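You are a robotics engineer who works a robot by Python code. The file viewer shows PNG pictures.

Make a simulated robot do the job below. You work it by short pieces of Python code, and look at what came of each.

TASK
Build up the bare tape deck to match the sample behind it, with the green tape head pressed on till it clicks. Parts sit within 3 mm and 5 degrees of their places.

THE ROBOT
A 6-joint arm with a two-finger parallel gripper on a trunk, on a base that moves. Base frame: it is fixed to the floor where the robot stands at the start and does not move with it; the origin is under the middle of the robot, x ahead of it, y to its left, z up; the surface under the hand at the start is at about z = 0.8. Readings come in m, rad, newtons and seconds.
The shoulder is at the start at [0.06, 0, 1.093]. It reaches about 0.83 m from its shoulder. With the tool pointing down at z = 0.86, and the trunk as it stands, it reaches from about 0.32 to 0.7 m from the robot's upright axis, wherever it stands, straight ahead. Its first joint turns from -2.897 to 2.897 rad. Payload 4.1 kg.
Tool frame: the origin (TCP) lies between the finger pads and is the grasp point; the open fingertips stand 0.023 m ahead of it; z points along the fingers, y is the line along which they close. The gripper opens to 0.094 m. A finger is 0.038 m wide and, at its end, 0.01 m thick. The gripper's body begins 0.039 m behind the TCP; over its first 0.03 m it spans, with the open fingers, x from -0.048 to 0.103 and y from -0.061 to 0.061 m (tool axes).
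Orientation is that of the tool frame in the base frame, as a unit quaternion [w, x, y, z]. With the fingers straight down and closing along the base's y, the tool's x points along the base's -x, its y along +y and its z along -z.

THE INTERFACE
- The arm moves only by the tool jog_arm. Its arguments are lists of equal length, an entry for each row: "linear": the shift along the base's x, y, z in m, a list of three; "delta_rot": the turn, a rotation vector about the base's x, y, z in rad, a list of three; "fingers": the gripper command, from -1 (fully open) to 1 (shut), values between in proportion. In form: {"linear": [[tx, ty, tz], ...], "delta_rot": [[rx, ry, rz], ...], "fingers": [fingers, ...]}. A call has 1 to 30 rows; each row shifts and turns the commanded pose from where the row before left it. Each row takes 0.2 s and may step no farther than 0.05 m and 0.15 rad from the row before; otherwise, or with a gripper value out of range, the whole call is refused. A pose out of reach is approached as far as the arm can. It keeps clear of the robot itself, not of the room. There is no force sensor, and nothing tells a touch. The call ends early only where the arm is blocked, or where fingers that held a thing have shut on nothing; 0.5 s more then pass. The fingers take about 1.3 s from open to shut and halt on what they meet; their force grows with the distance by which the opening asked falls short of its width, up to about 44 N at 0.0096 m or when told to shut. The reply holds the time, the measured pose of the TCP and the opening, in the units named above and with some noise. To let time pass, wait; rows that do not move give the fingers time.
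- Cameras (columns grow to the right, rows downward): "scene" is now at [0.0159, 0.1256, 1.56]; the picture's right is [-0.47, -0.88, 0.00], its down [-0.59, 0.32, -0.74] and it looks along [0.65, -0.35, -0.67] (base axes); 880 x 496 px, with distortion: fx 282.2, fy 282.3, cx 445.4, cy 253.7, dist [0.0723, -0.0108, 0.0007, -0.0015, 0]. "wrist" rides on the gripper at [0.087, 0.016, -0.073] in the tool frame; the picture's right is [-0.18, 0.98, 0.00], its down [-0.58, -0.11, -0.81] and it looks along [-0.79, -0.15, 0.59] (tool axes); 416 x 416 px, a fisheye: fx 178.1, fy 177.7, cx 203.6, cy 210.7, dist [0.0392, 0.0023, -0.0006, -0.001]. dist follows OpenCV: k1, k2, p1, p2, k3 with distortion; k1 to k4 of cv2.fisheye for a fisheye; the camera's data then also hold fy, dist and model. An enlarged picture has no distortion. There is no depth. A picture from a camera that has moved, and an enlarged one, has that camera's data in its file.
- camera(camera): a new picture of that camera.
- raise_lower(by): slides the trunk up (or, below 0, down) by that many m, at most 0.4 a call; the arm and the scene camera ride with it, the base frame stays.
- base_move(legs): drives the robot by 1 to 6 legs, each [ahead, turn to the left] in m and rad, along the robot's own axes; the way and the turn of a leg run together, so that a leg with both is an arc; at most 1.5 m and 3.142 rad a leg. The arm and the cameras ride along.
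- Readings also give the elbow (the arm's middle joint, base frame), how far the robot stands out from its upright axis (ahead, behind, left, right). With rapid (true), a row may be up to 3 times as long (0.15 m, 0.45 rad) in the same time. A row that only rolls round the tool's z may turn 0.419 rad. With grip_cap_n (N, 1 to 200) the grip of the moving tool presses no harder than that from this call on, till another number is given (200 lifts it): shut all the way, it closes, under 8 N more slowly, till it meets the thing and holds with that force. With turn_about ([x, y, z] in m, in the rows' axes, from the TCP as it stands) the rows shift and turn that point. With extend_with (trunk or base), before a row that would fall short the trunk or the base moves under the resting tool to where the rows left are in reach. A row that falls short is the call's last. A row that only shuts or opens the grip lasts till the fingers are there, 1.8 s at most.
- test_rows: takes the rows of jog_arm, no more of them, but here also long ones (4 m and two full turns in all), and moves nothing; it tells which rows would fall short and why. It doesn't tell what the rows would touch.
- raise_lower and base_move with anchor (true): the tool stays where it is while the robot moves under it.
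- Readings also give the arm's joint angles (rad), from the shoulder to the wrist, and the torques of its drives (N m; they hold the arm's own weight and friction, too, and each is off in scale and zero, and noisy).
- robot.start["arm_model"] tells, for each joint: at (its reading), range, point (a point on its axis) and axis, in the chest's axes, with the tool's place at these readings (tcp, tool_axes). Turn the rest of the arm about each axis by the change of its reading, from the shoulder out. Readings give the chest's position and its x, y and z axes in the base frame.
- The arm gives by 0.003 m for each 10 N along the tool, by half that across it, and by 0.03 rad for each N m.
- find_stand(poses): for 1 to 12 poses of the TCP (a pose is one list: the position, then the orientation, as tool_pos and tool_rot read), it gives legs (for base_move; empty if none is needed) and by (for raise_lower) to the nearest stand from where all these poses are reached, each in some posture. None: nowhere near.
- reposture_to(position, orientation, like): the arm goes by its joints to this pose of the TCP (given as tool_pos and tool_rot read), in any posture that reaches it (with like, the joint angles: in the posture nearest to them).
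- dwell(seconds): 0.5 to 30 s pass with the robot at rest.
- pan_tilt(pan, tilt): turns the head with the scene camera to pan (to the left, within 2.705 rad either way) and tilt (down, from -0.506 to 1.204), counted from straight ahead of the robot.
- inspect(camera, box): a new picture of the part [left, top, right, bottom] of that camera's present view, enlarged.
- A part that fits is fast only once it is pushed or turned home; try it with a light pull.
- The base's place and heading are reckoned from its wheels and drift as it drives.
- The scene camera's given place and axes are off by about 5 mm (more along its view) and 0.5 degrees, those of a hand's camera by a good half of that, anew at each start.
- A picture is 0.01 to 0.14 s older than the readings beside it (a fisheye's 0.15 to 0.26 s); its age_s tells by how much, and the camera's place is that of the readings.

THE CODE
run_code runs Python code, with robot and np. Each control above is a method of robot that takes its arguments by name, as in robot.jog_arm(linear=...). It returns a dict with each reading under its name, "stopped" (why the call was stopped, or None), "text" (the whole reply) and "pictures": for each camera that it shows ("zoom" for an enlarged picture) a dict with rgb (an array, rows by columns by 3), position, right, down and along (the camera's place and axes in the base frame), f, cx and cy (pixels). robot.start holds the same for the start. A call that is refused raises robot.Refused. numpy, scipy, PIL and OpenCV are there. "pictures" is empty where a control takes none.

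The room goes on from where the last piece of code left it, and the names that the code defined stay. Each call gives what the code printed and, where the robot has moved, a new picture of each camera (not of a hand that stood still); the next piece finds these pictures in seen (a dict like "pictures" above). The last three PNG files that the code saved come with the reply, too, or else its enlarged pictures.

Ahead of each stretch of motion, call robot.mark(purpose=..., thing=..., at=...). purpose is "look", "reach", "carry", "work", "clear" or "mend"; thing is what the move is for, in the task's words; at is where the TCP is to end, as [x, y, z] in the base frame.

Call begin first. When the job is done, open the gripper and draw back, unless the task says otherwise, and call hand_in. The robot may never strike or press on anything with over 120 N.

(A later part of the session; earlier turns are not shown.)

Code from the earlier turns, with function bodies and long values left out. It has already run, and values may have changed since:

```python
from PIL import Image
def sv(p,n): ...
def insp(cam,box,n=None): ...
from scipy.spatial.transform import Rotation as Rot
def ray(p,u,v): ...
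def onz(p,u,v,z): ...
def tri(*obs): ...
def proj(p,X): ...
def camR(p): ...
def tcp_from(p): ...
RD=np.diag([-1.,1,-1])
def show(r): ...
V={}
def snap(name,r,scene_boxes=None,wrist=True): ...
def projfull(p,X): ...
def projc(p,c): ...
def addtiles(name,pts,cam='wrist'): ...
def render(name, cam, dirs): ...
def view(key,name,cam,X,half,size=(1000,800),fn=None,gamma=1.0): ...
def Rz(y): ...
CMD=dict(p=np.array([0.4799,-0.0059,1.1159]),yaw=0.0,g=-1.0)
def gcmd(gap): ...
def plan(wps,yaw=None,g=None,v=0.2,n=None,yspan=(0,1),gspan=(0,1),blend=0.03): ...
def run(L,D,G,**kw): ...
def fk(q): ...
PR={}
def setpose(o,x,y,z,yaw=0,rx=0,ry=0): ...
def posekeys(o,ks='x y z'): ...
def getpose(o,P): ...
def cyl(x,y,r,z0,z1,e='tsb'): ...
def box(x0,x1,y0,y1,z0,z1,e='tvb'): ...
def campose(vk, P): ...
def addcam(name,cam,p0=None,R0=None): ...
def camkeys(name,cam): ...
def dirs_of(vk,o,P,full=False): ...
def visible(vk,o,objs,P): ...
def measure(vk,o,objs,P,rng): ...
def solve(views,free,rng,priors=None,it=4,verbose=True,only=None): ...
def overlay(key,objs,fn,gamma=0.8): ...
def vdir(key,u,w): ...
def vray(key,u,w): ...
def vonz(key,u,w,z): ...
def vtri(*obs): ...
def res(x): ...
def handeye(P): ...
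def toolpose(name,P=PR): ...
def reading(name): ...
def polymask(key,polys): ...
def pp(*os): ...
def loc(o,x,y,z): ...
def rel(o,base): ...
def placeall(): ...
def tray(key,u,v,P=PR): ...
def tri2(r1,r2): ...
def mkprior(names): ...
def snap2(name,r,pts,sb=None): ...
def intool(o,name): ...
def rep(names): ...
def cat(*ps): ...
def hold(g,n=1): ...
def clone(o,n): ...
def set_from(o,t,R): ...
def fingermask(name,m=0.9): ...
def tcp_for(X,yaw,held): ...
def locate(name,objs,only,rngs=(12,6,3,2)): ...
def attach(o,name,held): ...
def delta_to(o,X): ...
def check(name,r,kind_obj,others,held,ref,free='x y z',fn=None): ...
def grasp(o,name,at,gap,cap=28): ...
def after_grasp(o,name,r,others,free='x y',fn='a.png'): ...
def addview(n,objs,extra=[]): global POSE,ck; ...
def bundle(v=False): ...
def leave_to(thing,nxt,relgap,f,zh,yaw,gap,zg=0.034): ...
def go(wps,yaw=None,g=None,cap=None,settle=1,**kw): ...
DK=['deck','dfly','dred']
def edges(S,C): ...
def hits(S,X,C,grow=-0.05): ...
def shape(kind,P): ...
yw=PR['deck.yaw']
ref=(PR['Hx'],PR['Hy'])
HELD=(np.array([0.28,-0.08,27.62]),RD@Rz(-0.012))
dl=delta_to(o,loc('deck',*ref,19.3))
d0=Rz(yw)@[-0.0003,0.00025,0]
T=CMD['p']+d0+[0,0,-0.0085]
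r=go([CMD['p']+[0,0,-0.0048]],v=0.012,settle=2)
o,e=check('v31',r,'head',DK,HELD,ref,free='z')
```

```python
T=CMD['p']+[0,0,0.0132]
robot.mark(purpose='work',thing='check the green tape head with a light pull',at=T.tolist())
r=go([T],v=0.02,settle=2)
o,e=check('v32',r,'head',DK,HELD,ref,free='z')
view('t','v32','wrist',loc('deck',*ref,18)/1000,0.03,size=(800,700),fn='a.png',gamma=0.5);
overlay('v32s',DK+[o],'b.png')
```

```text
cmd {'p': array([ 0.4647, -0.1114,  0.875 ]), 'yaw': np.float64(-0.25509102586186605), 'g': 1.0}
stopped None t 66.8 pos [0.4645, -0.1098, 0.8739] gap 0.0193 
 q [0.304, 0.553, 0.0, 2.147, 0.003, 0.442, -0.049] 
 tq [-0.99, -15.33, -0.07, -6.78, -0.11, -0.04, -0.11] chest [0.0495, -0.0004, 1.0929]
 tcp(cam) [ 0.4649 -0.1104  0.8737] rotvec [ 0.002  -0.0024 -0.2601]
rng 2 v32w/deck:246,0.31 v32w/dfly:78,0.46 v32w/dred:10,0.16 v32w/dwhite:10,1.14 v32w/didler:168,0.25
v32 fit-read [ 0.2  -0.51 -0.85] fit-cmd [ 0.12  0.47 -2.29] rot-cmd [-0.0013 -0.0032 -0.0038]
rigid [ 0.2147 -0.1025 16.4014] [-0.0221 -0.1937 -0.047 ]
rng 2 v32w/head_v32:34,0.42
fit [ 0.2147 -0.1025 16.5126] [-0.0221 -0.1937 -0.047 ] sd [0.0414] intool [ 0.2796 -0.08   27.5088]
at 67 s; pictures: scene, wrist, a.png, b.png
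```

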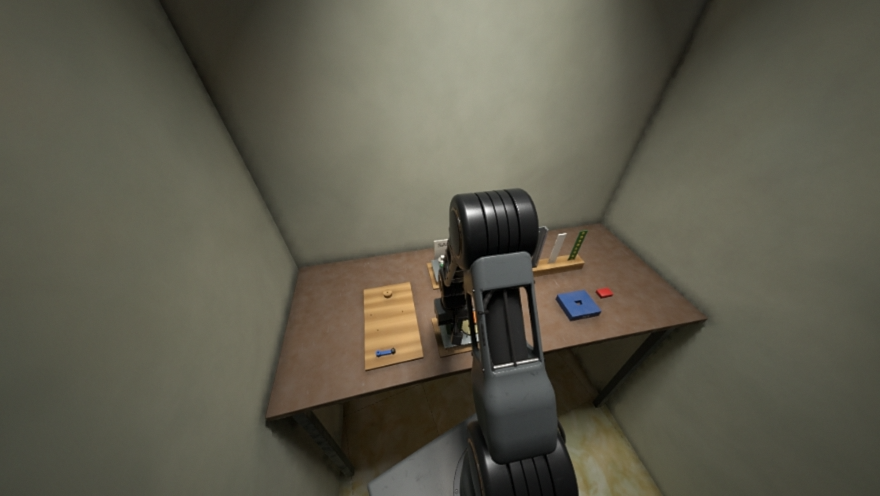

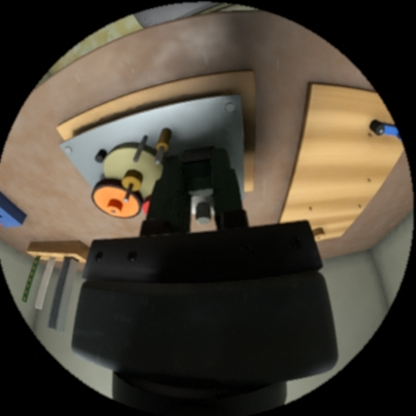

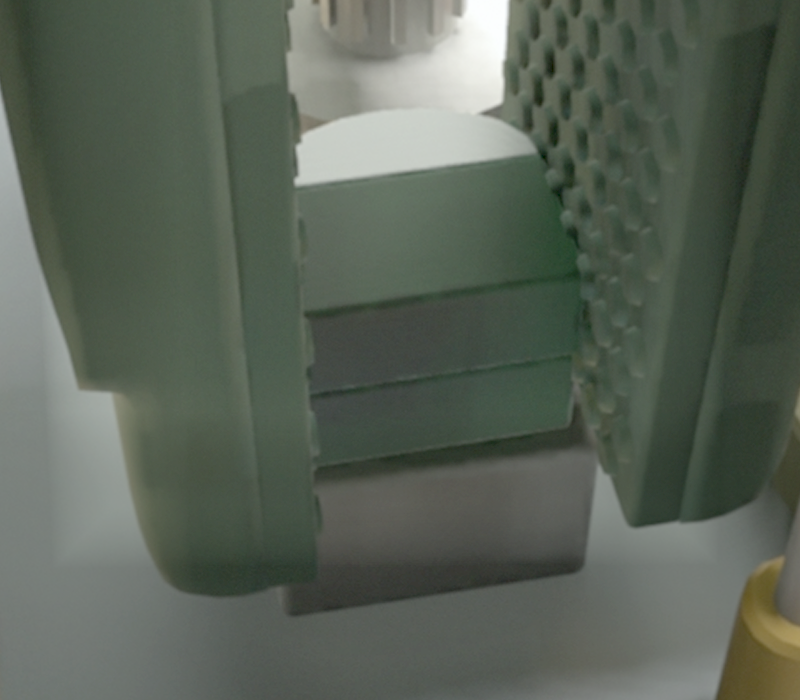

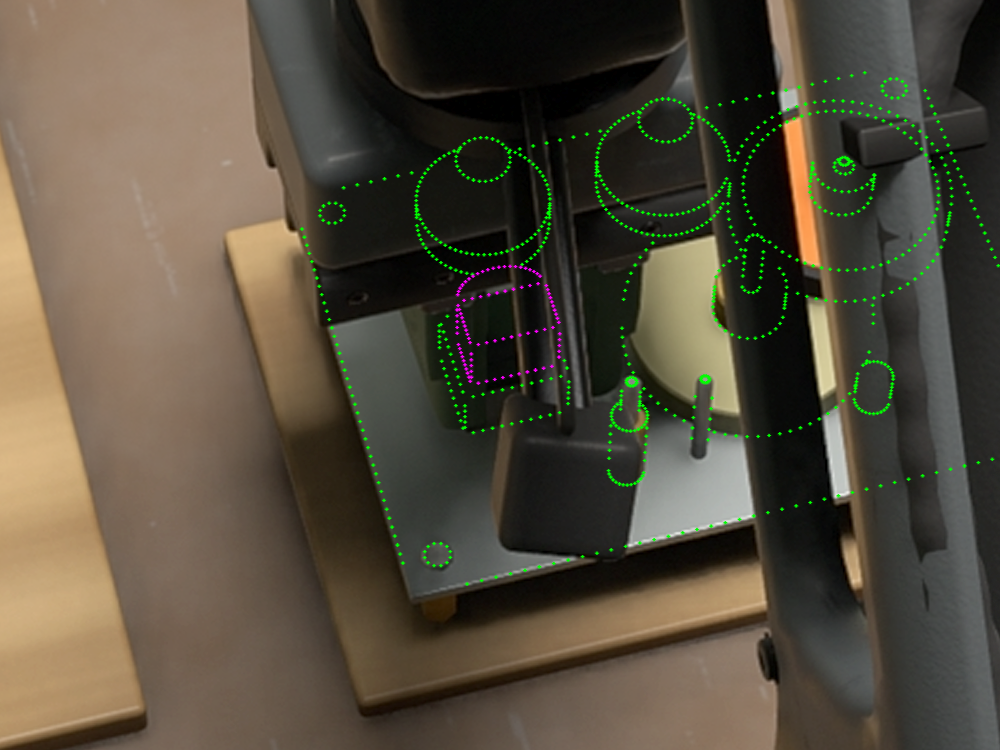

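```python
r=go([CMD['p']+[0,0,0.0019]],v=0.02,settle=2)
o,e=check('v33',r,'head',DK,HELD,ref,free='z')
view('t','v33','wrist',loc('deck',*ref,18)/1000,0.03,size=(800,700),fn='a.png',gamma=0.5);
```

```text
cmd {'p': array([ 0.4647, -0.1114,  0.8769]), 'yaw': np.float64(-0.25509102586186605), 'g': 1.0}
stopped None t 67.7 pos [0.4654, -0.1113, 0.8786] gap 0.0193 
 q [0.304, 0.543, 0.0, 2.145, 0.003, 0.454, -0.049] 
 tq [-1.23, -13.53, 0.09, -4.93, -0.12, -0.07, -0.13] chest [0.0492, -0.0003, 1.093]
 tcp(cam) [ 0.4642 -0.1119  0.8793] rotvec [ 0.0017 -0.0016 -0.2596]
rng 2 v33w/deck:254,0.23 v33w/dfly:80,0.37 v33w/dred:10,0.17 v33w/dwhite:20,0.92 v33w/didler:171,0.17
v33 fit-read [-0.06  0.63 -1.32] fit-cmd [0.26 0.52 0.11] rot-cmd [ 0.0003 -0.0026 -0.0029]
rigid [ 0.304   0.0253 20.6977] [ 0.0584 -0.1389  0.0043]
rng 2 v33w/head_v33:34,0.47
fit [ 0.304   0.0253 20.8202] [ 0.0584 -0.1389  0.0043] sd [0.0401] intool [ 0.2797 -0.0799 27.4975]
at 68 s; pictures: scene, wrist, a.png
```

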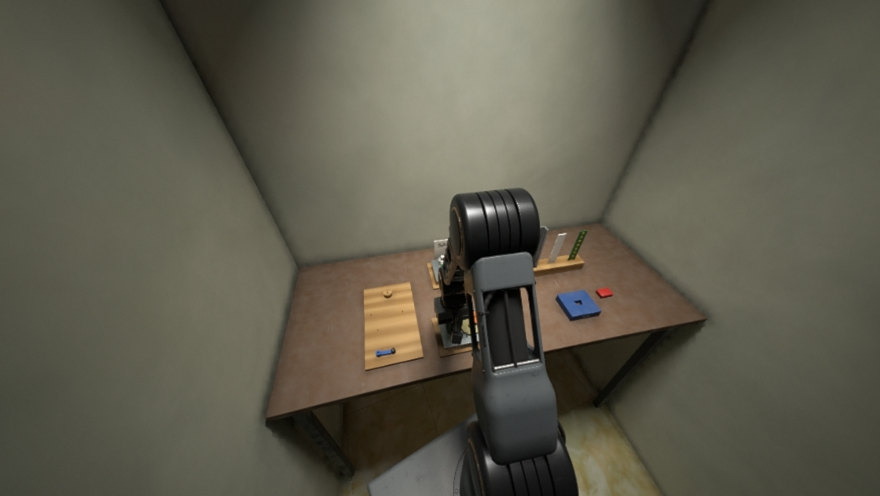

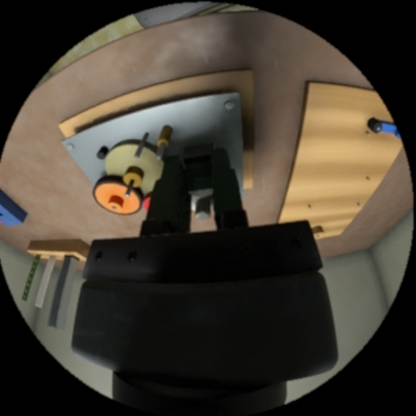

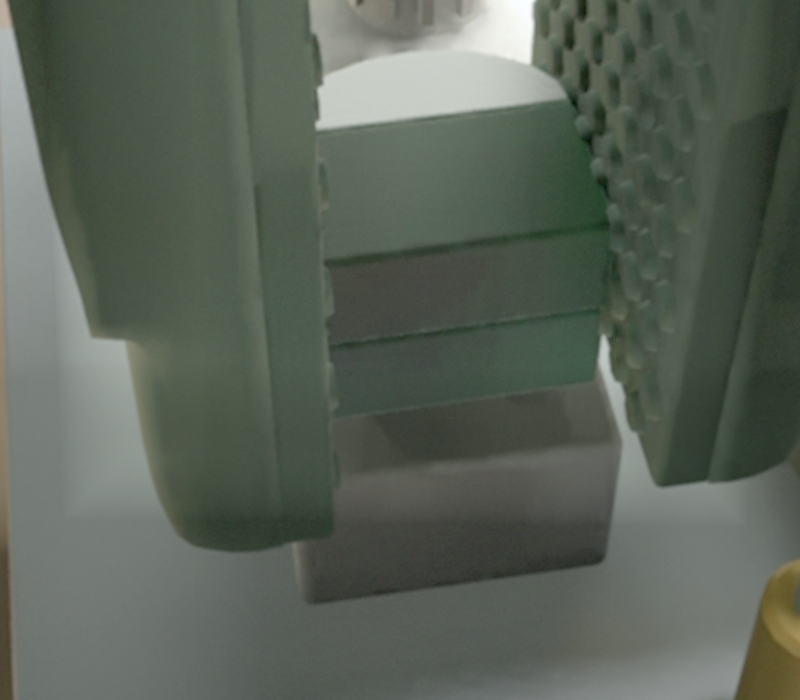

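```python
T=CMD['p']+[0,0,0.0045]
robot.mark(purpose='mend',thing='lift the freed green tape head clear of its pins',at=T.tolist())
r=go([T],v=0.02,settle=1)
HELD=(np.array([0.28,-0.08,27.51]),HELD[1])
o,e=check('v34',r,'head',DK,HELD,ref,free='x y')
assert np.abs(e[:2]).max()<0.8
d0=Rz(yw)@np.r_[-(e[:2]-[0.15,0])*0.7,0]/1000
T=CMD['p']+d0; T[2]=0.8618
robot.mark(purpose='work',thing='press the green tape head on till it clicks',at=T.tolist())
r=go([CMD['p']+d0+[0,0,-0.001],T],v=0.018,blend=0.0005,settle=3)
o,e=check('v35',r,'head',DK,HELD,ref,free='z')
view('t','v35','wrist',loc('deck',*ref,18)/1000,0.03,size=(800,700),fn='a.png',gamma=0.5);
```

```text
cmd {'p': array([ 0.4647, -0.1114,  0.8814]), 'yaw': np.float64(-0.25509102586186605), 'g': 1.0}
stopped None t 68.4 pos [0.4647, -0.1118, 0.8815] gap 0.0193 
 q [0.304, 0.532, 0.0, 2.147, 0.003, 0.463, -0.049] 
 tq [-0.86, -13.83, -0.23, -4.9, -0.14, 0.04, -0.01] chest [0.0492, -0.0004, 1.093]
 tcp(cam) [ 0.4651 -0.1116  0.882 ] rotvec [-0.0002 -0.0008 -0.2586]
rng 2 v34w/deck:260,0.19 v34w/dfly:82,0.36 v34w/dred:10,0.26 v34w/dwhite:30,0.75 v34w/didler:169,0.13
v34 fit-read [ 0.03  0.74 -0.82] fit-cmd [ 0.35  0.56 -0.78] rot-cmd [ 0.0008 -0.0035 -0.0028]
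rigid [ 0.4057  0.1078 24.4213] [ 0.0995 -0.179   0.013 ]
rng 2 v34w/head_v34:31,0.46
fit [ 0.4416  0.1938 24.4213] [ 0.0995 -0.179   0.013 ] sd [0.0764 0.2042] intool [ 0.243   0.0056 27.5103]
cmd {'p': array([ 0.4645, -0.1115,  0.8618]), 'yaw': np.float64(-0.25509102586186605), 'g': 1.0}
stopped None t 70.9 pos [0.4632, -0.1112, 0.8733] gap 0.0193 
 q [0.304, 0.559, 0.0, 2.142, 0.003, 0.436, -0.051] 
 tq [-0.83, -2.99, -0.19, -1.73, -0.1, -1.02, -0.08] chest [0.0482, -0.0008, 1.0921]
 tcp(cam) [ 0.4627 -0.1118  0.8743] rotvec [ 0.0012 -0.0076 -0.2603]
rng 2 v35w/deck:247,0.28 v35w/dfly:77,0.48 v35w/dred:11,0.14 v35w/dwhite:9,1.08 v35w/didler:168,0.23
v35 fit-read [ 0.57  0.67 -0.43] fit-cmd [ 0.24  0.57 10.91] rot-cmd [-0.0026 -0.0081 -0.0029]
rigid [ 0.2342 -0.1072 16.4677] [-0.0196 -0.484   0.0053]
rng 2 v35w/head_v35:33,0.39
fit [ 0.2342 -0.1072 16.4776] [-0.0196 -0.484   0.0053] sd [0.0428] intool [ 0.2799 -0.08   27.5001]
at 71 s; pictures: scene, wrist, a.png
```

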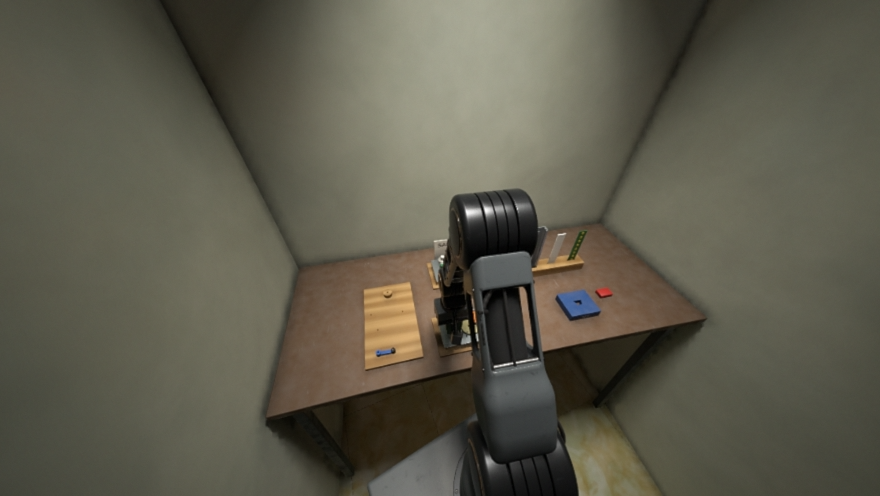

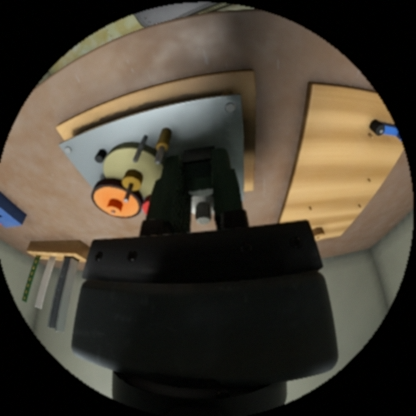

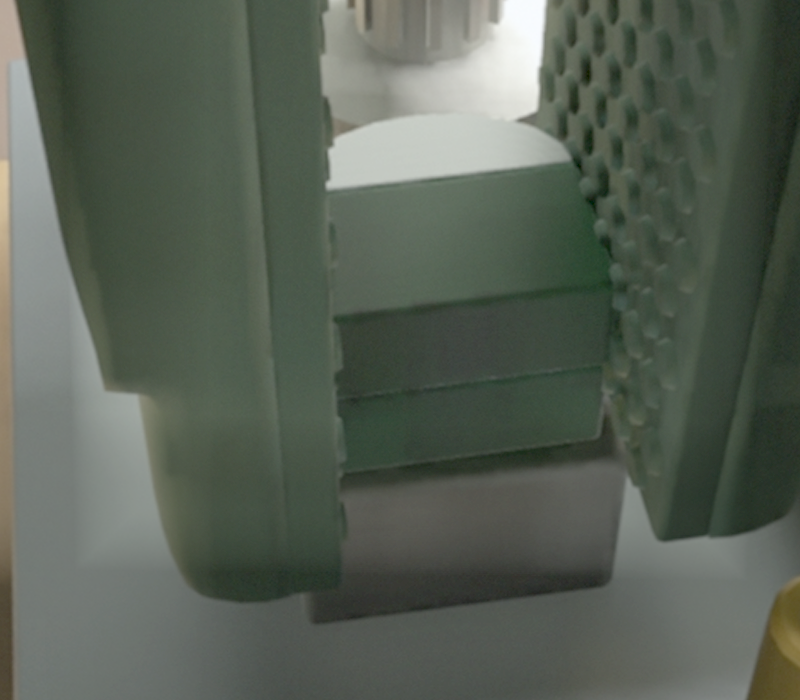

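```python
T=CMD['p'].copy(); T[2]=0.8748
robot.mark(purpose='work',thing='check the green tape head with a light pull',at=T.tolist())
r=go([T],v=0.02,settle=3)
o,e=check('v36',r,'head',DK,HELD,ref,free='z')
view('t','v36','wrist',loc('deck',*ref,18)/1000,0.03,size=(800,700),fn='a.png',gamma=0.5);
```

```text
cmd {'p': array([ 0.4645, -0.1115,  0.8748]), 'yaw': np.float64(-0.25509102586186605), 'g': 1.0}
stopped None t 72.7 pos [0.4646, -0.1112, 0.8752] gap 0.0193 
 q [0.304, 0.548, 0.0, 2.145, 0.003, 0.449, -0.051] 
 tq [-1.09, -13.07, 0.12, -5.27, -0.11, -0.03, -0.1] chest [0.0495, 0.0, 1.0923]
 tcp(cam) [ 0.464  -0.112   0.8772] rotvec [ 0.0016 -0.0016 -0.2587]
rng 2 v36w/deck:252,0.27 v36w/dfly:76,0.40 v36w/dred:10,0.21 v36w/dwhite:14,0.74 v36w/didler:167,0.22
v36 fit-read [ 0.49  0.51 -2.3 ] fit-cmd [ 0.62  0.48 -1.18] rot-cmd [-0.0015 -0.0051 -0.0028]
rigid [ 0.5369 -0.0819 17.3758] [-0.0036 -0.3026  0.0126]
rng 2 v36w/head_v36:33,0.37
fit [ 0.5369 -0.0819 17.3814] [-0.0036 -0.3026  0.0126] sd [0.0416] intool [ 0.28   -0.08   27.5044]
at 73 s; pictures: scene, wrist, a.png
```

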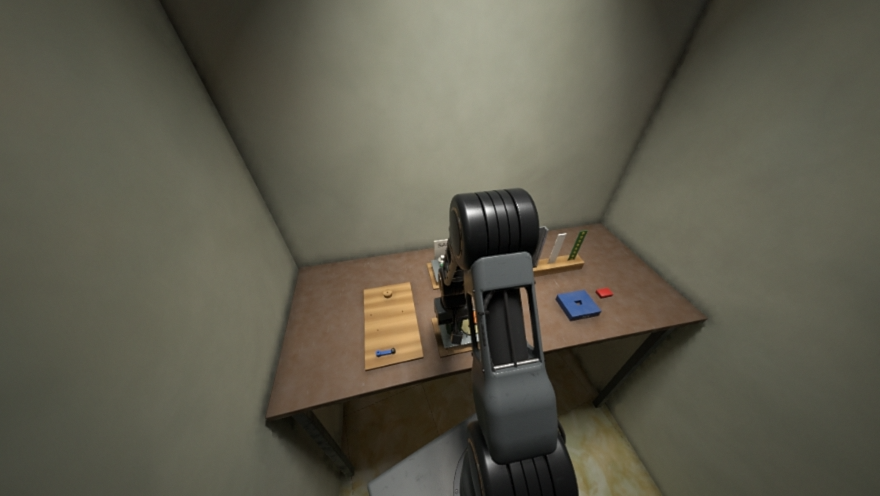

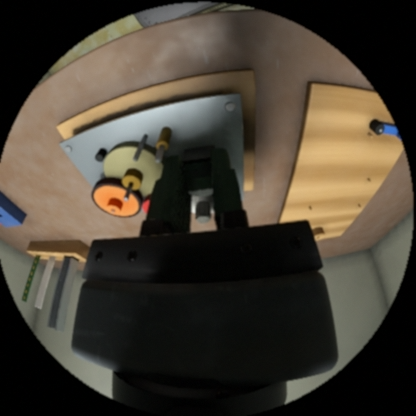

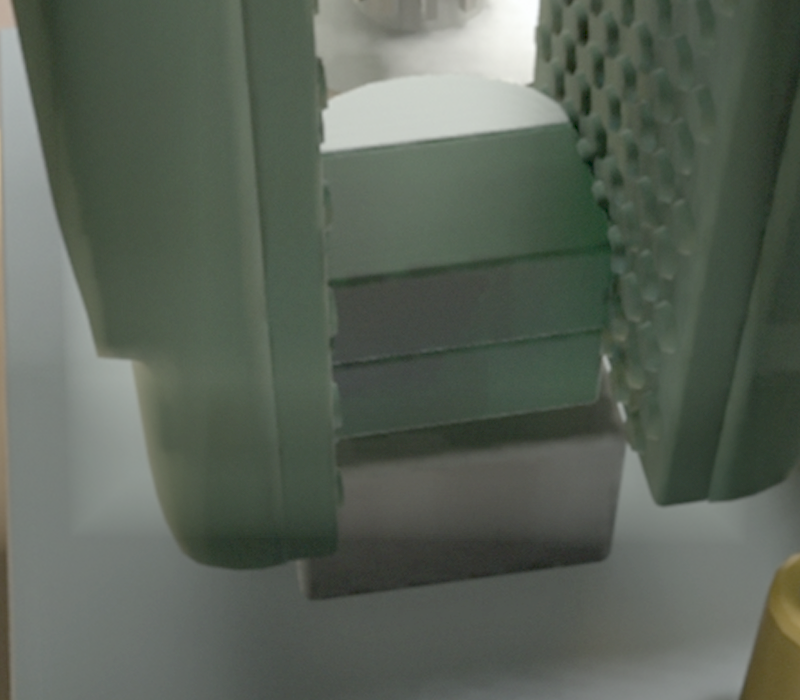

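```python
T=CMD['p'].copy(); T[2]=0.8840
robot.mark(purpose='mend',thing='lift the freed green tape head clear of its pins',at=T.tolist())
r=go([T],v=0.025,settle=0)
Z0=0.8727-0.0165   # commanded z for head height 0 when free
robot.mark(purpose='work',thing='press the green tape head on till it clicks',at=[T[0],T[1],0.860])
import io,contextlib
def step(name,zc,v=0.02,settle=3):
    T=CMD['p'].copy(); T[2]=Z0+zc/1000
    with contextlib.redirect_stdout(io.StringIO()):
        r=go([T],v=v,settle=settle,n=1 if abs(T[2]-CMD['p'][2])<0.002 else None); o,e=check(name,r,'head',DK,HELD,ref,free='z')
    print(name,'t',r['time_s'],r['stopped'],'cmd',zc,'head',e.round(2),'tq',r['joint torques'][1],r['joint torques'][3],'q',r['joint angles'][1],r['joint angles'][3],'intool',intool(o,name)[0][2].round(2))
    return r,o,e
for i,zc in enumerate([17.2,16.2,15.0,13.8,12.6,11.4]):
    r,o,e=step('v37_%d'%i,zc)
    if e[2]<16.7: break
view('t','v37_%d'%i,'wrist',loc('deck',*ref,18)/1000,0.03,size=(800,700),fn='a.png',gamma=0.5);
```

```text
cmd {'p': array([ 0.4645, -0.1115,  0.884 ]), 'yaw': np.float64(-0.25509102586186605), 'g': 1.0}
stopped None t 73.6 pos [0.4625, -0.1104, 0.8835] gap 0.0193 
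 q [0.304, 0.52, 0.0, 2.152, 0.003, 0.468, -0.049] 
 tq [-1.07, -12.65, 0.09, -5.22, -0.11, -0.05, -0.03] chest [0.0495, 0.0, 1.0922]
 tcp(cam) [ 0.4629 -0.1093  0.8848] rotvec [ 0.0022 -0.002  -0.2587]
v37_0 t 75.0 None cmd 17.2 head [ 0.15  0.26 17.77] tq -13.39 -5.15 q 0.552 2.145 intool 27.5
v37_1 t 75.9 None cmd 16.2 head [ 0.23 -0.1  16.52] tq -13.24 -4.97 q 0.553 2.147 intool 27.49
at 76 s; pictures: scene, wrist, a.png
```

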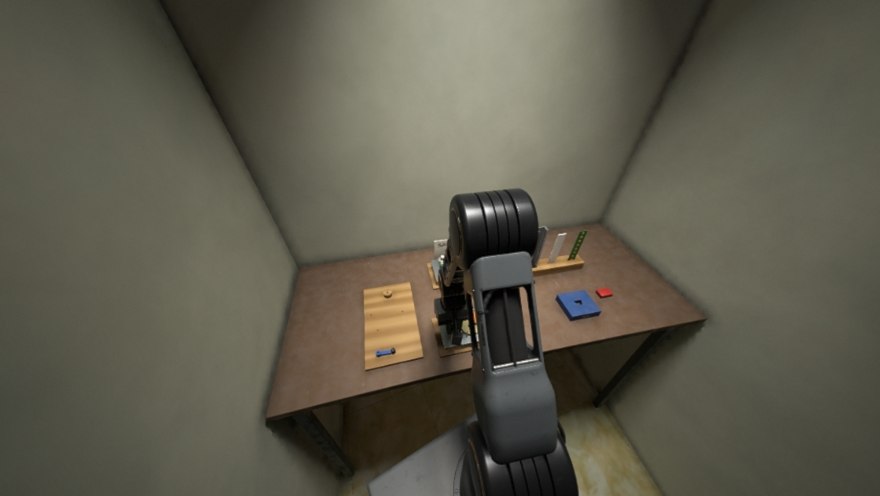

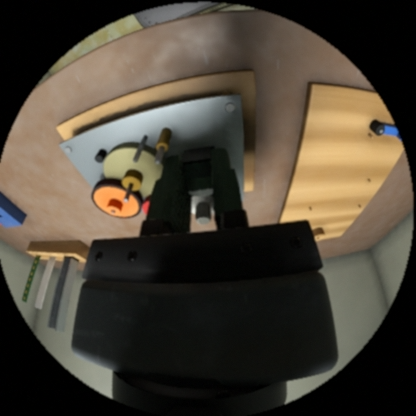

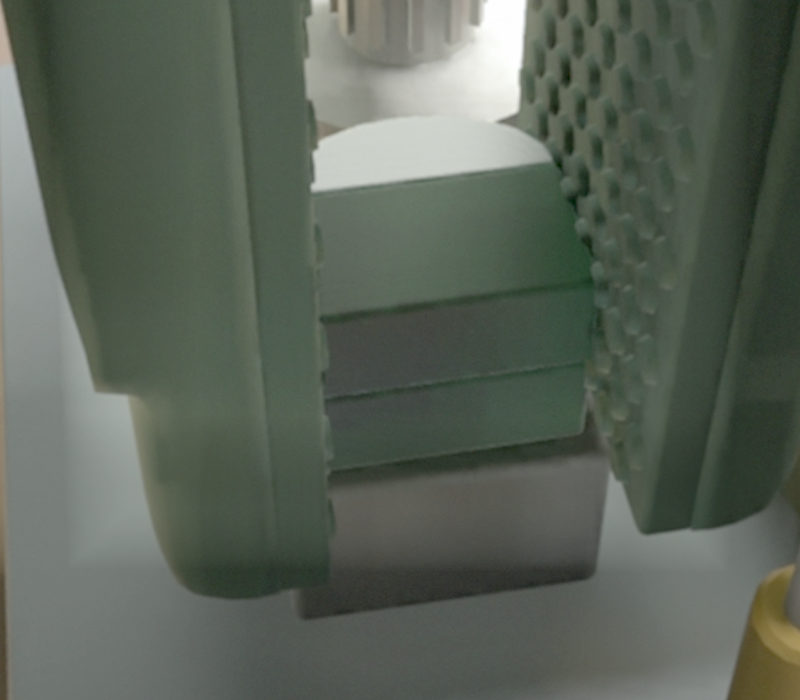

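```python
r,o,e=step('v38',2.0,v=0.02,settle=2)
T=CMD['p'].copy(); T[2]=Z0+0.0175
robot.mark(purpose='work',thing='check the green tape head with a light pull',at=T.tolist())
r,o,e=step('v39',17.5,v=0.018,settle=7)
view('t','v39','wrist',loc('deck',*ref,18)/1000,0.03,size=(800,700),fn='a.png',gamma=0.5);
```

```text
v38 t 77.6 None cmd 2.0 head [ 0.38 -0.12 15.7 ] tq -0.79 -0.35 q 0.562 2.142 intool 27.26
v39 t 80.5 None cmd 17.5 head [ 0.32 -0.02 17.91] tq -13.2 -5.05 q 0.552 2.145 intool 27.28
at 81 s; pictures: scene, wrist, a.png
```

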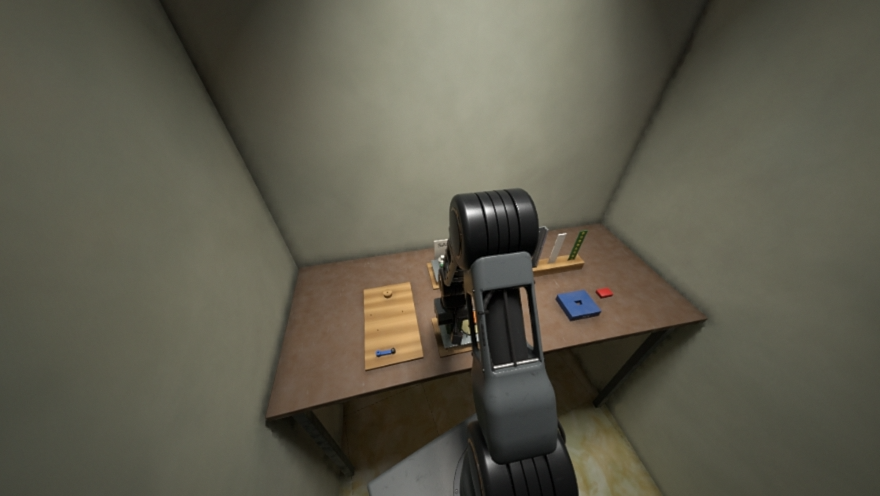

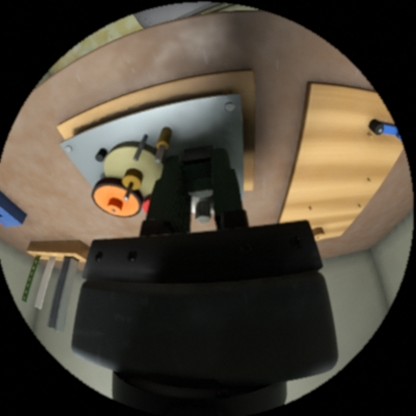

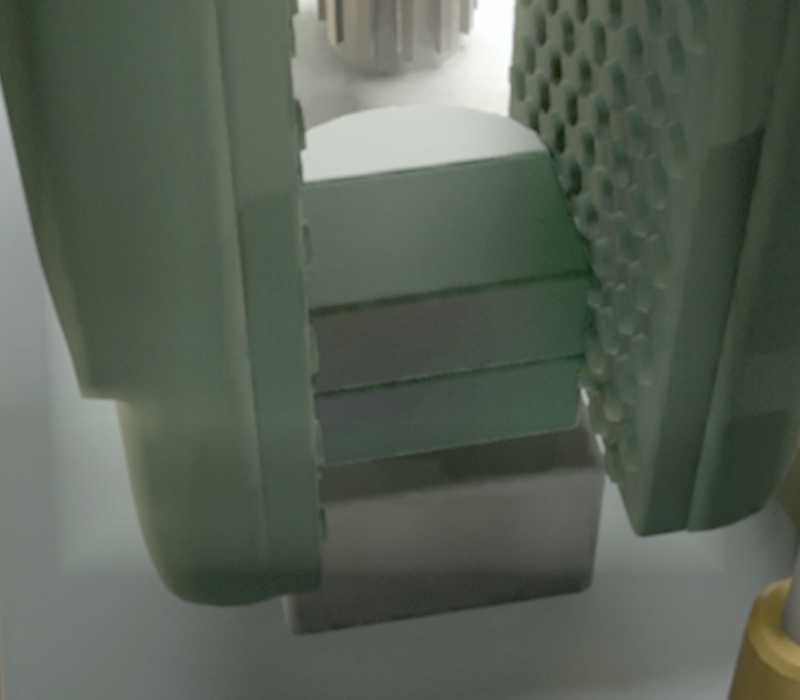

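```python
def vview(key,name,cam,Xmm,half,size,**kw):
    # view centred on a model point, using the fitted camera pose
    C,R=campose((name,cam),PR); p=V[name][cam]['p']; X=p['position']+camR(p)@(R.T@(np.array(Xmm)-C))/1000
    return view(key,name,cam,X,half,size,**kw)
def gm(im,g): return (255*(im/255.)**g).astype(np.uint8)
ims=[gm(vview('b'+n,n,'wrist',loc('deck',-14,PR['Hy'],16),0.017,(450,600))['rgb'],0.5) for n in ('v37_1','v35','v38')]
Image.fromarray(np.hstack(ims)).save('a.png')
ims=[gm(vview('k'+n,n,'wrist',loc('deck',-8,PR['Hy'],14),0.02,(700,700))['rgb'],1.0) for n in ('v7','v19')]
Image.fromarray(np.hstack(ims)).save('b.png')
ims=[gm(vview('s'+n,n,c,loc('sdeck',-14,PR['Hy'],16),0.02,(600,700))['rgb'],0.8) for n,c in (('v2','wrist'),('v22','scene'))]
Image.fromarray(np.hstack(ims)).save('c.png')
for n in ('v29','v30','v31','v32','v33','v35','v36','v37_0','v37_1','v38','v39'):
    t,R=toolpose(n); print(n,V[n]['r']['time_s'],'cmd',(V[n]['cmd']['p']*1000).round(1),'tool',t.round(2),Rot.from_matrix(R@(Rz(V[n]['cmd']['yaw'])@RD).T).as_rotvec(),V[n]['r']['joint torques'],V[n]['r']['finger_gap'])
```

```text
v29 62.3 cmd [ 464.9 -111.7  875.1] tool [ 465.06 -111.36  875.31] [-0.0002 -0.0021 -0.003 ] [-0.71, -13.58, -0.18, -5.49, -0.14, -0.15, -0.01] 0.0193
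v30 64.0 cmd [ 464.7 -111.4  866.6] tool [ 464.77 -110.91  872.76] [-0.0016 -0.0044 -0.0031] [-1.0, -7.51, 0.02, -3.26, -0.11, -0.46, -0.07] 0.0193
v31 65.3 cmd [ 464.7 -111.4  861.8] tool [ 464.72 -110.89  872.72] [-0.0028 -0.0067 -0.0043] [-0.88, -2.89, -0.04, -1.68, -0.2, -0.78, -0.05] 0.0193
v32 66.8 cmd [ 464.7 -111.4  875. ] tool [ 464.81 -110.92  872.75] [-0.0013 -0.0032 -0.0038] [-0.99, -15.33, -0.07, -6.78, -0.11, -0.04, -0.11] 0.0193
v33 67.7 cmd [ 464.7 -111.4  876.9] tool [ 464.95 -110.86  877.05] [ 0.0003 -0.0026 -0.0029] [-1.23, -13.53, 0.09, -4.93, -0.12, -0.07, -0.13] 0.0193
v35 70.9 cmd [ 464.5 -111.5  861.8] tool [ 464.7  -110.89  872.71] [-0.0026 -0.0081 -0.0029] [-0.83, -2.99, -0.19, -1.73, -0.1, -1.02, -0.08] 0.0193
v36 72.7 cmd [ 464.5 -111.5  874.8] tool [ 465.08 -110.98  873.62] [-0.0015 -0.0051 -0.0028] [-1.09, -13.07, 0.12, -5.27, -0.11, -0.03, -0.1] 0.0193
v37_0 75.0 cmd [ 464.5 -111.5  873.4] tool [ 464.85 -110.58  874.  ] [-0.0002 -0.003  -0.003 ] [-1.03, -13.39, 0.08, -5.15, -0.14, 0.02, -0.02] 0.0193
v37_1 75.9 cmd [ 464.5 -111.5  872.4] tool [ 464.77 -110.89  872.75] [-0.0022 -0.0053 -0.003 ] [-1.78, -13.24, -0.14, -4.97, -0.09, 0.22, 0.03] 0.0193
v38 77.6 cmd [ 464.5 -111.5  858.2] tool [ 464.8  -110.92  871.68] [-0.0033 -0.0095 -0.0028] [-0.97, -0.79, -0.17, -0.35, -0.22, -0.88, 0.0] 0.0193
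v39 80.5 cmd [ 464.5 -111.5  873.7] tool [ 464.95 -110.88  873.92] [-0.0006 -0.0026 -0.003 ] [-1.16, -13.2, -0.18, -5.05, -0.17, -0.07, -0.08] 0.0193
at 81 s; pictures: a.png, b.png, c.png
```

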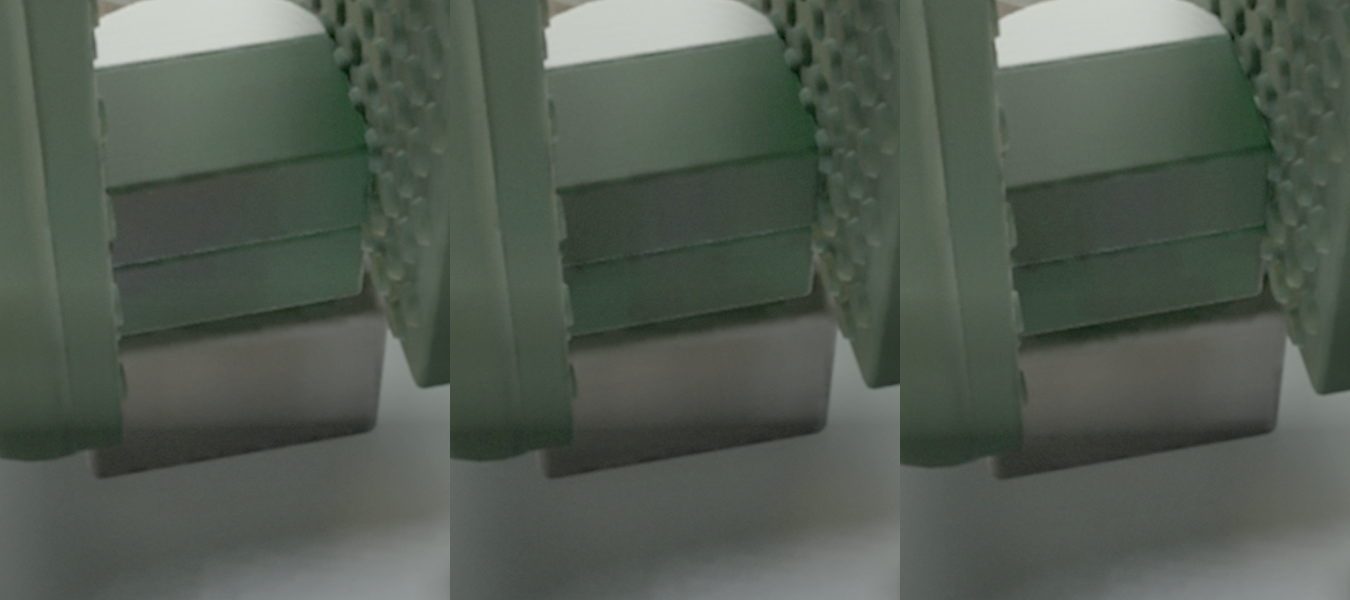

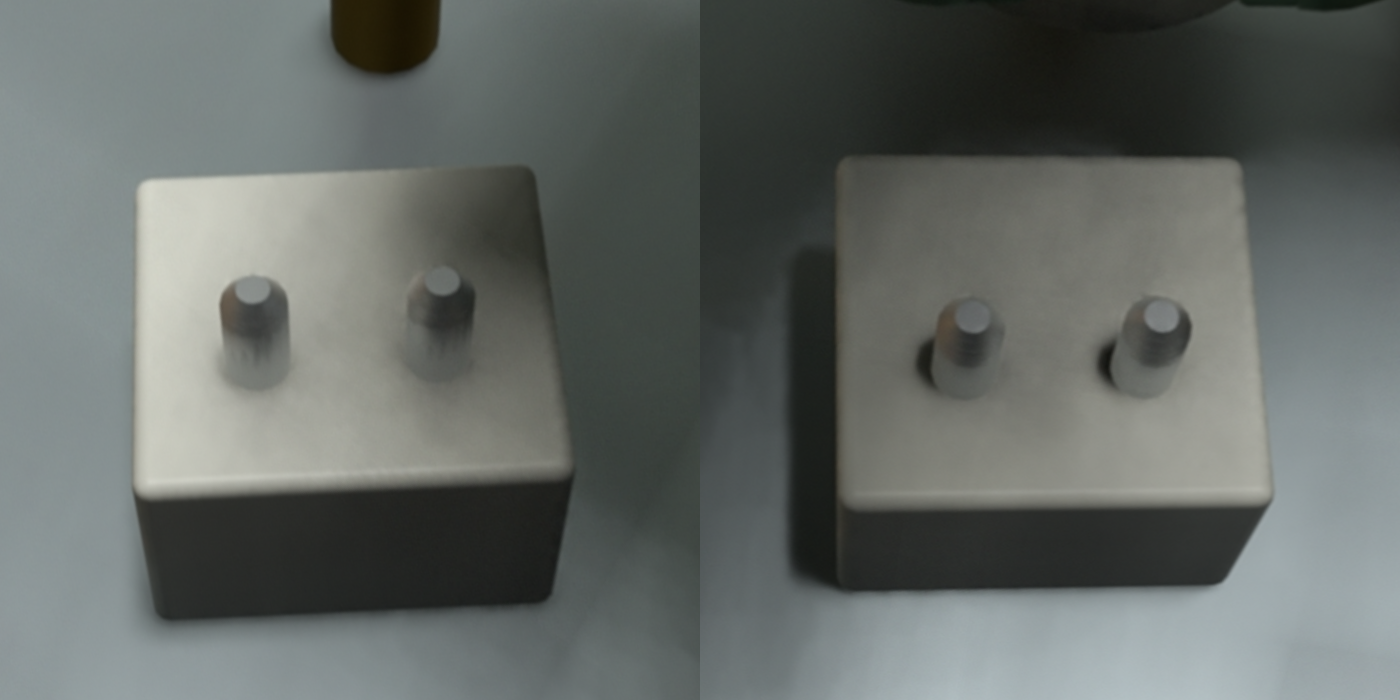

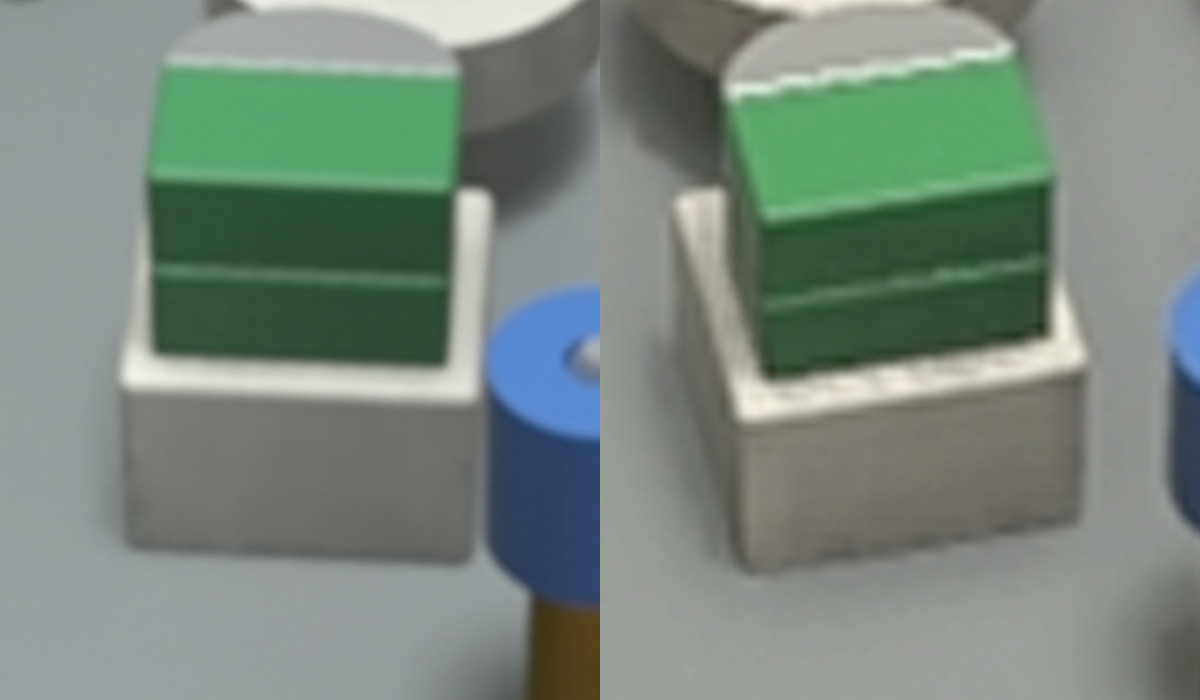

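```python
def dloc(X,o='deck'): t,R=getpose(o,PR); return (X-t)@R
def ray_in(key,u,v,o='deck'):
    C,d=vray(key,u,v); t,R=getpose(o,PR); return (C-t)@R,d@R
print(dloc(vtri(('kv7',253,290),('kv19',272,316))[0]),dloc(vtri(('kv7',442,281),('kv19',460,316))[0]))
for key,u,v,s in [('kv7',256,388,1),('kv7',438,380,-1),('kv19',262,398,1),('kv19',443,397,-1)]:
    C,d=ray_in(key,u,v); c=np.array([PR['Hx'],PR['Hy']+5*s]); oo=C[:2]-c; a=d[:2]@d[:2]; b=oo@d[:2]; q=b*b-a*(oo@oo-1.85**2)
    print('pin base',C+d*(-b-np.sqrt(q))/a)
def onx(key,u,v,x,o):
    C,d=ray_in(key,u,v,o); return C+d*(x-C[0])/d[0]
# vertical profiles on the plane of the head's back face, averaged along y
def prof(name,cam,o,x=-15.88,ys=np.linspace(36,46,21)):
    C,R=campose((name,cam),PR); zs=np.arange(-8,48,0.05); t,Ro=getpose(o,PR)
    X=np.stack(np.broadcast_arrays(x,ys[:,None],zs[None,:]),-1)@Ro.T+t
    im=render(name,cam,(X-C)@R).astype(float).mean(0)
    from scipy.ndimage import gaussian_filter1d
    from scipy.signal import find_peaks
    g=np.linalg.norm(gaussian_filter1d(im,2,axis=0,order=1),axis=1)/(im.mean(1)+10); pk,_=find_peaks(g,prominence=g.max()*0.07)
    Cl=(C-t)@Ro; print(name,cam,o,'tan el',((Cl[2]-16)/(x-Cl[0])).round(3),[(round(zs[i],2),round(g[i]/g.max(),2)) for i in pk].__repr__().replace('np.float64',''))
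for n in ('v30','v31','v32','v35','v37_0','v37_1','v38','v39'): prof(n,'wrist','deck')
prof('v2','wrist','sdeck'); prof('v22','scene','sdeck'); prof('v2','scene','sdeck'); prof('v2','scene','deck')
```

```text
[-10.1819  47.1403  23.2999] [-10.2788  37.2277  23.4974]
pin base [-11.6871  47.3589  16.1335]
pin base [-11.6974  37.3057  16.1399]
pin base [-11.7093  47.2307  15.8674]
pin base [-11.7209  37.1209  15.8871]
v30 wrist deck tan el 1.287 [((-2.3), (0.49)), ((14.15), (0.27)), ((16.2), (0.5)), ((16.7), (0.14)), ((23.65), (0.14)), ((24.15), (0.3)), ((31.6), (0.12)), ((32.35), (0.38)), ((42.6), (0.13)), ((43.15), (1.0)), ((47.35), (0.12))]
v31 wrist deck tan el 1.28 [((-2.3), (0.49)), ((14.25), (0.26)), ((16.15), (0.47)), ((16.7), (0.13)), ((23.7), (0.14)), ((24.2), (0.3)), ((31.65), (0.13)), ((32.3), (0.37)), ((42.5), (0.12)), ((43.1), (1.0)), ((47.25), (0.12))]
v32 wrist deck tan el 1.291 [((-2.35), (0.49)), ((14.1), (0.26)), ((16.25), (0.52)), ((16.75), (0.11)), ((23.7), (0.17)), ((24.25), (0.34)), ((24.7), (0.1)), ((31.7), (0.17)), ((32.45), (0.37)), ((42.7), (0.12)), ((43.25), (1.0)), ((47.4), (0.11))]
v35 wrist deck tan el 1.277 [((-2.25), (0.49)), ((14.15), (0.27)), ((16.2), (0.45)), ((16.7), (0.1)), ((23.7), (0.14)), ((24.2), (0.33)), ((24.6), (0.1)), ((31.6), (0.12)), ((32.35), (0.36)), ((42.5), (0.12)), ((43.1), (1.0)), ((47.15), (0.11))]
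v37_0 wrist deck tan el 1.307 [((-2.3), (0.45)), ((14.1), (0.24)), ((17.4), (0.43)), ((17.9), (0.11)), ((24.95), (0.17)), ((25.45), (0.3)), ((32.95), (0.19)), ((33.65), (0.4)), ((43.9), (0.11)), ((44.45), (1.0))]
v37_1 wrist deck tan el 1.285 [((-2.3), (0.49)), ((2.95), (0.07)), ((14.05), (0.25)), ((16.25), (0.52)), ((16.75), (0.11)), ((23.75), (0.18)), ((24.25), (0.37)), ((24.7), (0.13)), ((31.7), (0.17)), ((32.45), (0.38)), ((42.6), (0.12)), ((43.2), (1.0)), ((47.3), (0.11))]
v38 wrist deck tan el 1.261 [((-2.25), (0.53)), ((14.2), (0.3)), ((16.15), (0.53)), ((16.7), (0.11)), ((23.75), (0.14)), ((24.15), (0.36)), ((24.6), (0.11)), ((31.55), (0.15)), ((32.3), (0.42)), ((42.3), (0.13)), ((42.9), (1.0)), ((46.8), (0.11))]
v39 wrist deck tan el 1.31 [((-2.35), (0.46)), ((14.2), (0.24)), ((18.4), (0.44)), ((25.85), (0.18)), ((26.45), (0.39)), ((26.9), (0.11)), ((33.9), (0.21)), ((34.65), (0.4)), ((44.75), (0.13)), ((45.3), (1.0))]
v2 wrist sdeck tan el 0.876 [((-1.25), (0.4)), ((-0.1), (0.09)), ((13.45), (0.5)), ((16.8), (1.0)), ((23.45), (0.52)), ((24.75), (0.59)), ((31.45), (0.81)), ((32.85), (0.16)), ((40.95), (0.49)), ((42.05), (0.15)), ((46.05), (0.3))]
v22 scene sdeck tan el 1.034 [((-1.5), (0.31)), ((11.85), (0.09)), ((13.25), (0.55)), ((17.1), (1.0)), ((18.3), (0.18)), ((23.4), (0.54)), ((24.95), (0.51)), ((26.2), (0.09)), ((31.6), (0.78)), ((33.15), (0.2)), ((43.5), (0.61)), ((44.8), (0.31))]
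v2 scene sdeck tan el 1.034 [((-1.7), (0.31)), ((-0.5), (0.1)), ((11.55), (0.09)), ((12.95), (0.54)), ((16.8), (1.0)), ((18.0), (0.21)), ((23.15), (0.57)), ((24.65), (0.58)), ((31.3), (0.79)), ((32.95), (0.2)), ((43.3), (0.6)), ((44.65), (0.34))]
v2 scene deck tan el 1.619 [((-2.35), (0.83)), ((-1.0), (0.18)), ((10.65), (0.18)), ((12.0), (1.0)), ((23.25), (0.1)), ((31.15), (0.09)), ((46.4), (0.59))]
at 81 s; pictures: none, as the robot has not moved
```

```python
HELD=(np.array([0.28,-0.08,26.45]),HELD[1])
T=CMD['p'].copy(); T[2]=0.8830
robot.mark(purpose='mend',thing='lift the freed green tape head clear of its pins',at=T.tolist())
r=go([T],v=0.025,settle=0)
robot.mark(purpose='work',thing='press the green tape head on till it clicks',at=[T[0],T[1],0.869])
r,o,e=step('v40',12.8,v=0.02,settle=2); prof('v40','wrist','deck'); print(toolpose('v40')[0])
assert e[2]<16.8
T=CMD['p'].copy(); T[2]=0.8875
robot.mark(purpose='reach',thing='top of the green tape head, to press it',at=T.tolist())
r=run(np.array([[0,0,0.002],[0,0,0]]),np.zeros((2,3)),[1.0,gcmd(0.026)])
r=run(*cat(plan([T],v=0.04),hold(gcmd(0.026)),hold(1.0)))
snap2('v41',r,[]); fingermask('v41'); clone(o,'dhead'); locate('v41',DK+['dhead'],DK); rep(['v41']); print(dloc(toolpose('v41')[0])-[*ref,23]); prof('v41','wrist','deck')
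overlay('v41w',DK+['dhead'],'a.png',gamma=0.6)
```

```text
cmd {'p': array([ 0.4645, -0.1115,  0.883 ]), 'yaw': np.float64(-0.25509102586186605), 'g': 1.0}
stopped None t 81.4 pos [0.4643, -0.1119, 0.8826] gap 0.0193 
 q [0.304, 0.524, 0.0, 2.149, 0.003, 0.468, -0.049] 
 tq [-1.3, -13.08, 0.05, -5.16, -0.15, -0.04, -0.03] chest [0.0489, -0.0001, 1.0929]
 tcp(cam) [ 0.4649 -0.1107  0.8839] rotvec [ 0.0023 -0.0011 -0.2592]
v40 t 83.1 None cmd 12.8 head [ 0.36 -0.1  16.38] tq -10.74 -4.14 q 0.559 2.145 intool 26.62
v40 wrist deck tan el 1.271 [((-2.25), (0.5)), ((14.15), (0.29)), ((16.2), (0.61)), ((23.75), (0.17)), ((24.25), (0.36)), ((24.65), (0.12)), ((31.8), (0.17)), ((32.4), (0.37)), ((42.5), (0.13)), ((43.05), (1.0)), ((47.0), (0.11))]
[ 464.8726 -110.931   871.7322]
cmd {'p': array([ 0.4645, -0.1115,  0.871 ]), 'yaw': np.float64(-0.25509102586186605), 'g': 0.44680851063829785}
stopped None t 84.0 pos [0.4655, -0.1101, 0.8709] gap 0.026 
 q [0.304, 0.559, 0.0, 2.145, 0.003, 0.431, -0.049] 
 tq [-0.91, -13.3, -0.06, -5.3, -0.16, 0.03, -0.08] chest [0.049, -0.0001, 1.0928]
 tcp(cam) [ 0.4643 -0.1112  0.871 ] rotvec [ 0.0002 -0.0055 -0.2589]
cmd {'p': array([ 0.4645, -0.1115,  0.8875]), 'yaw': np.float64(-0.25509102586186605), 'g': 1.0}
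stopped None t 86.0 pos [0.4651, -0.1109, 0.8879] gap 0.0 
 q [0.304, 0.51, 0.0, 2.152, 0.003, 0.475, -0.049] 
 tq [-1.0, -12.78, 0.12, -5.26, -0.17, -0.02, -0.05] chest [0.049, -0.0001, 1.0929]
 tcp(cam) [ 0.464  -0.1109  0.8883] rotvec [-0.0007 -0.0037 -0.2578]
rng 2 v41w/deck:298,0.20 v41w/dfly:96,0.30 v41w/dred:56,0.33 v41w/didler:172,0.14
v41 fit-read [-0.22  0.42 -0.34] fit-cmd [0.16 0.85 0.31] rot-cmd [-0.0005 -0.0059 -0.0025]
[ 0.1324  0.2301 36.0831]
v41 wrist deck tan el 1.476 [((-2.6), (1.0)), ((-1.95), (0.17)), ((1.95), (0.08)), ((12.3), (0.16)), ((14.1), (0.34)), ((15.8), (0.25)), ((16.25), (0.33)), ((16.75), (0.18)), ((17.1), (0.12)), ((31.6), (0.09)), ((45.3), (0.08))]
at 86 s; pictures: scene, wrist, a.png
```

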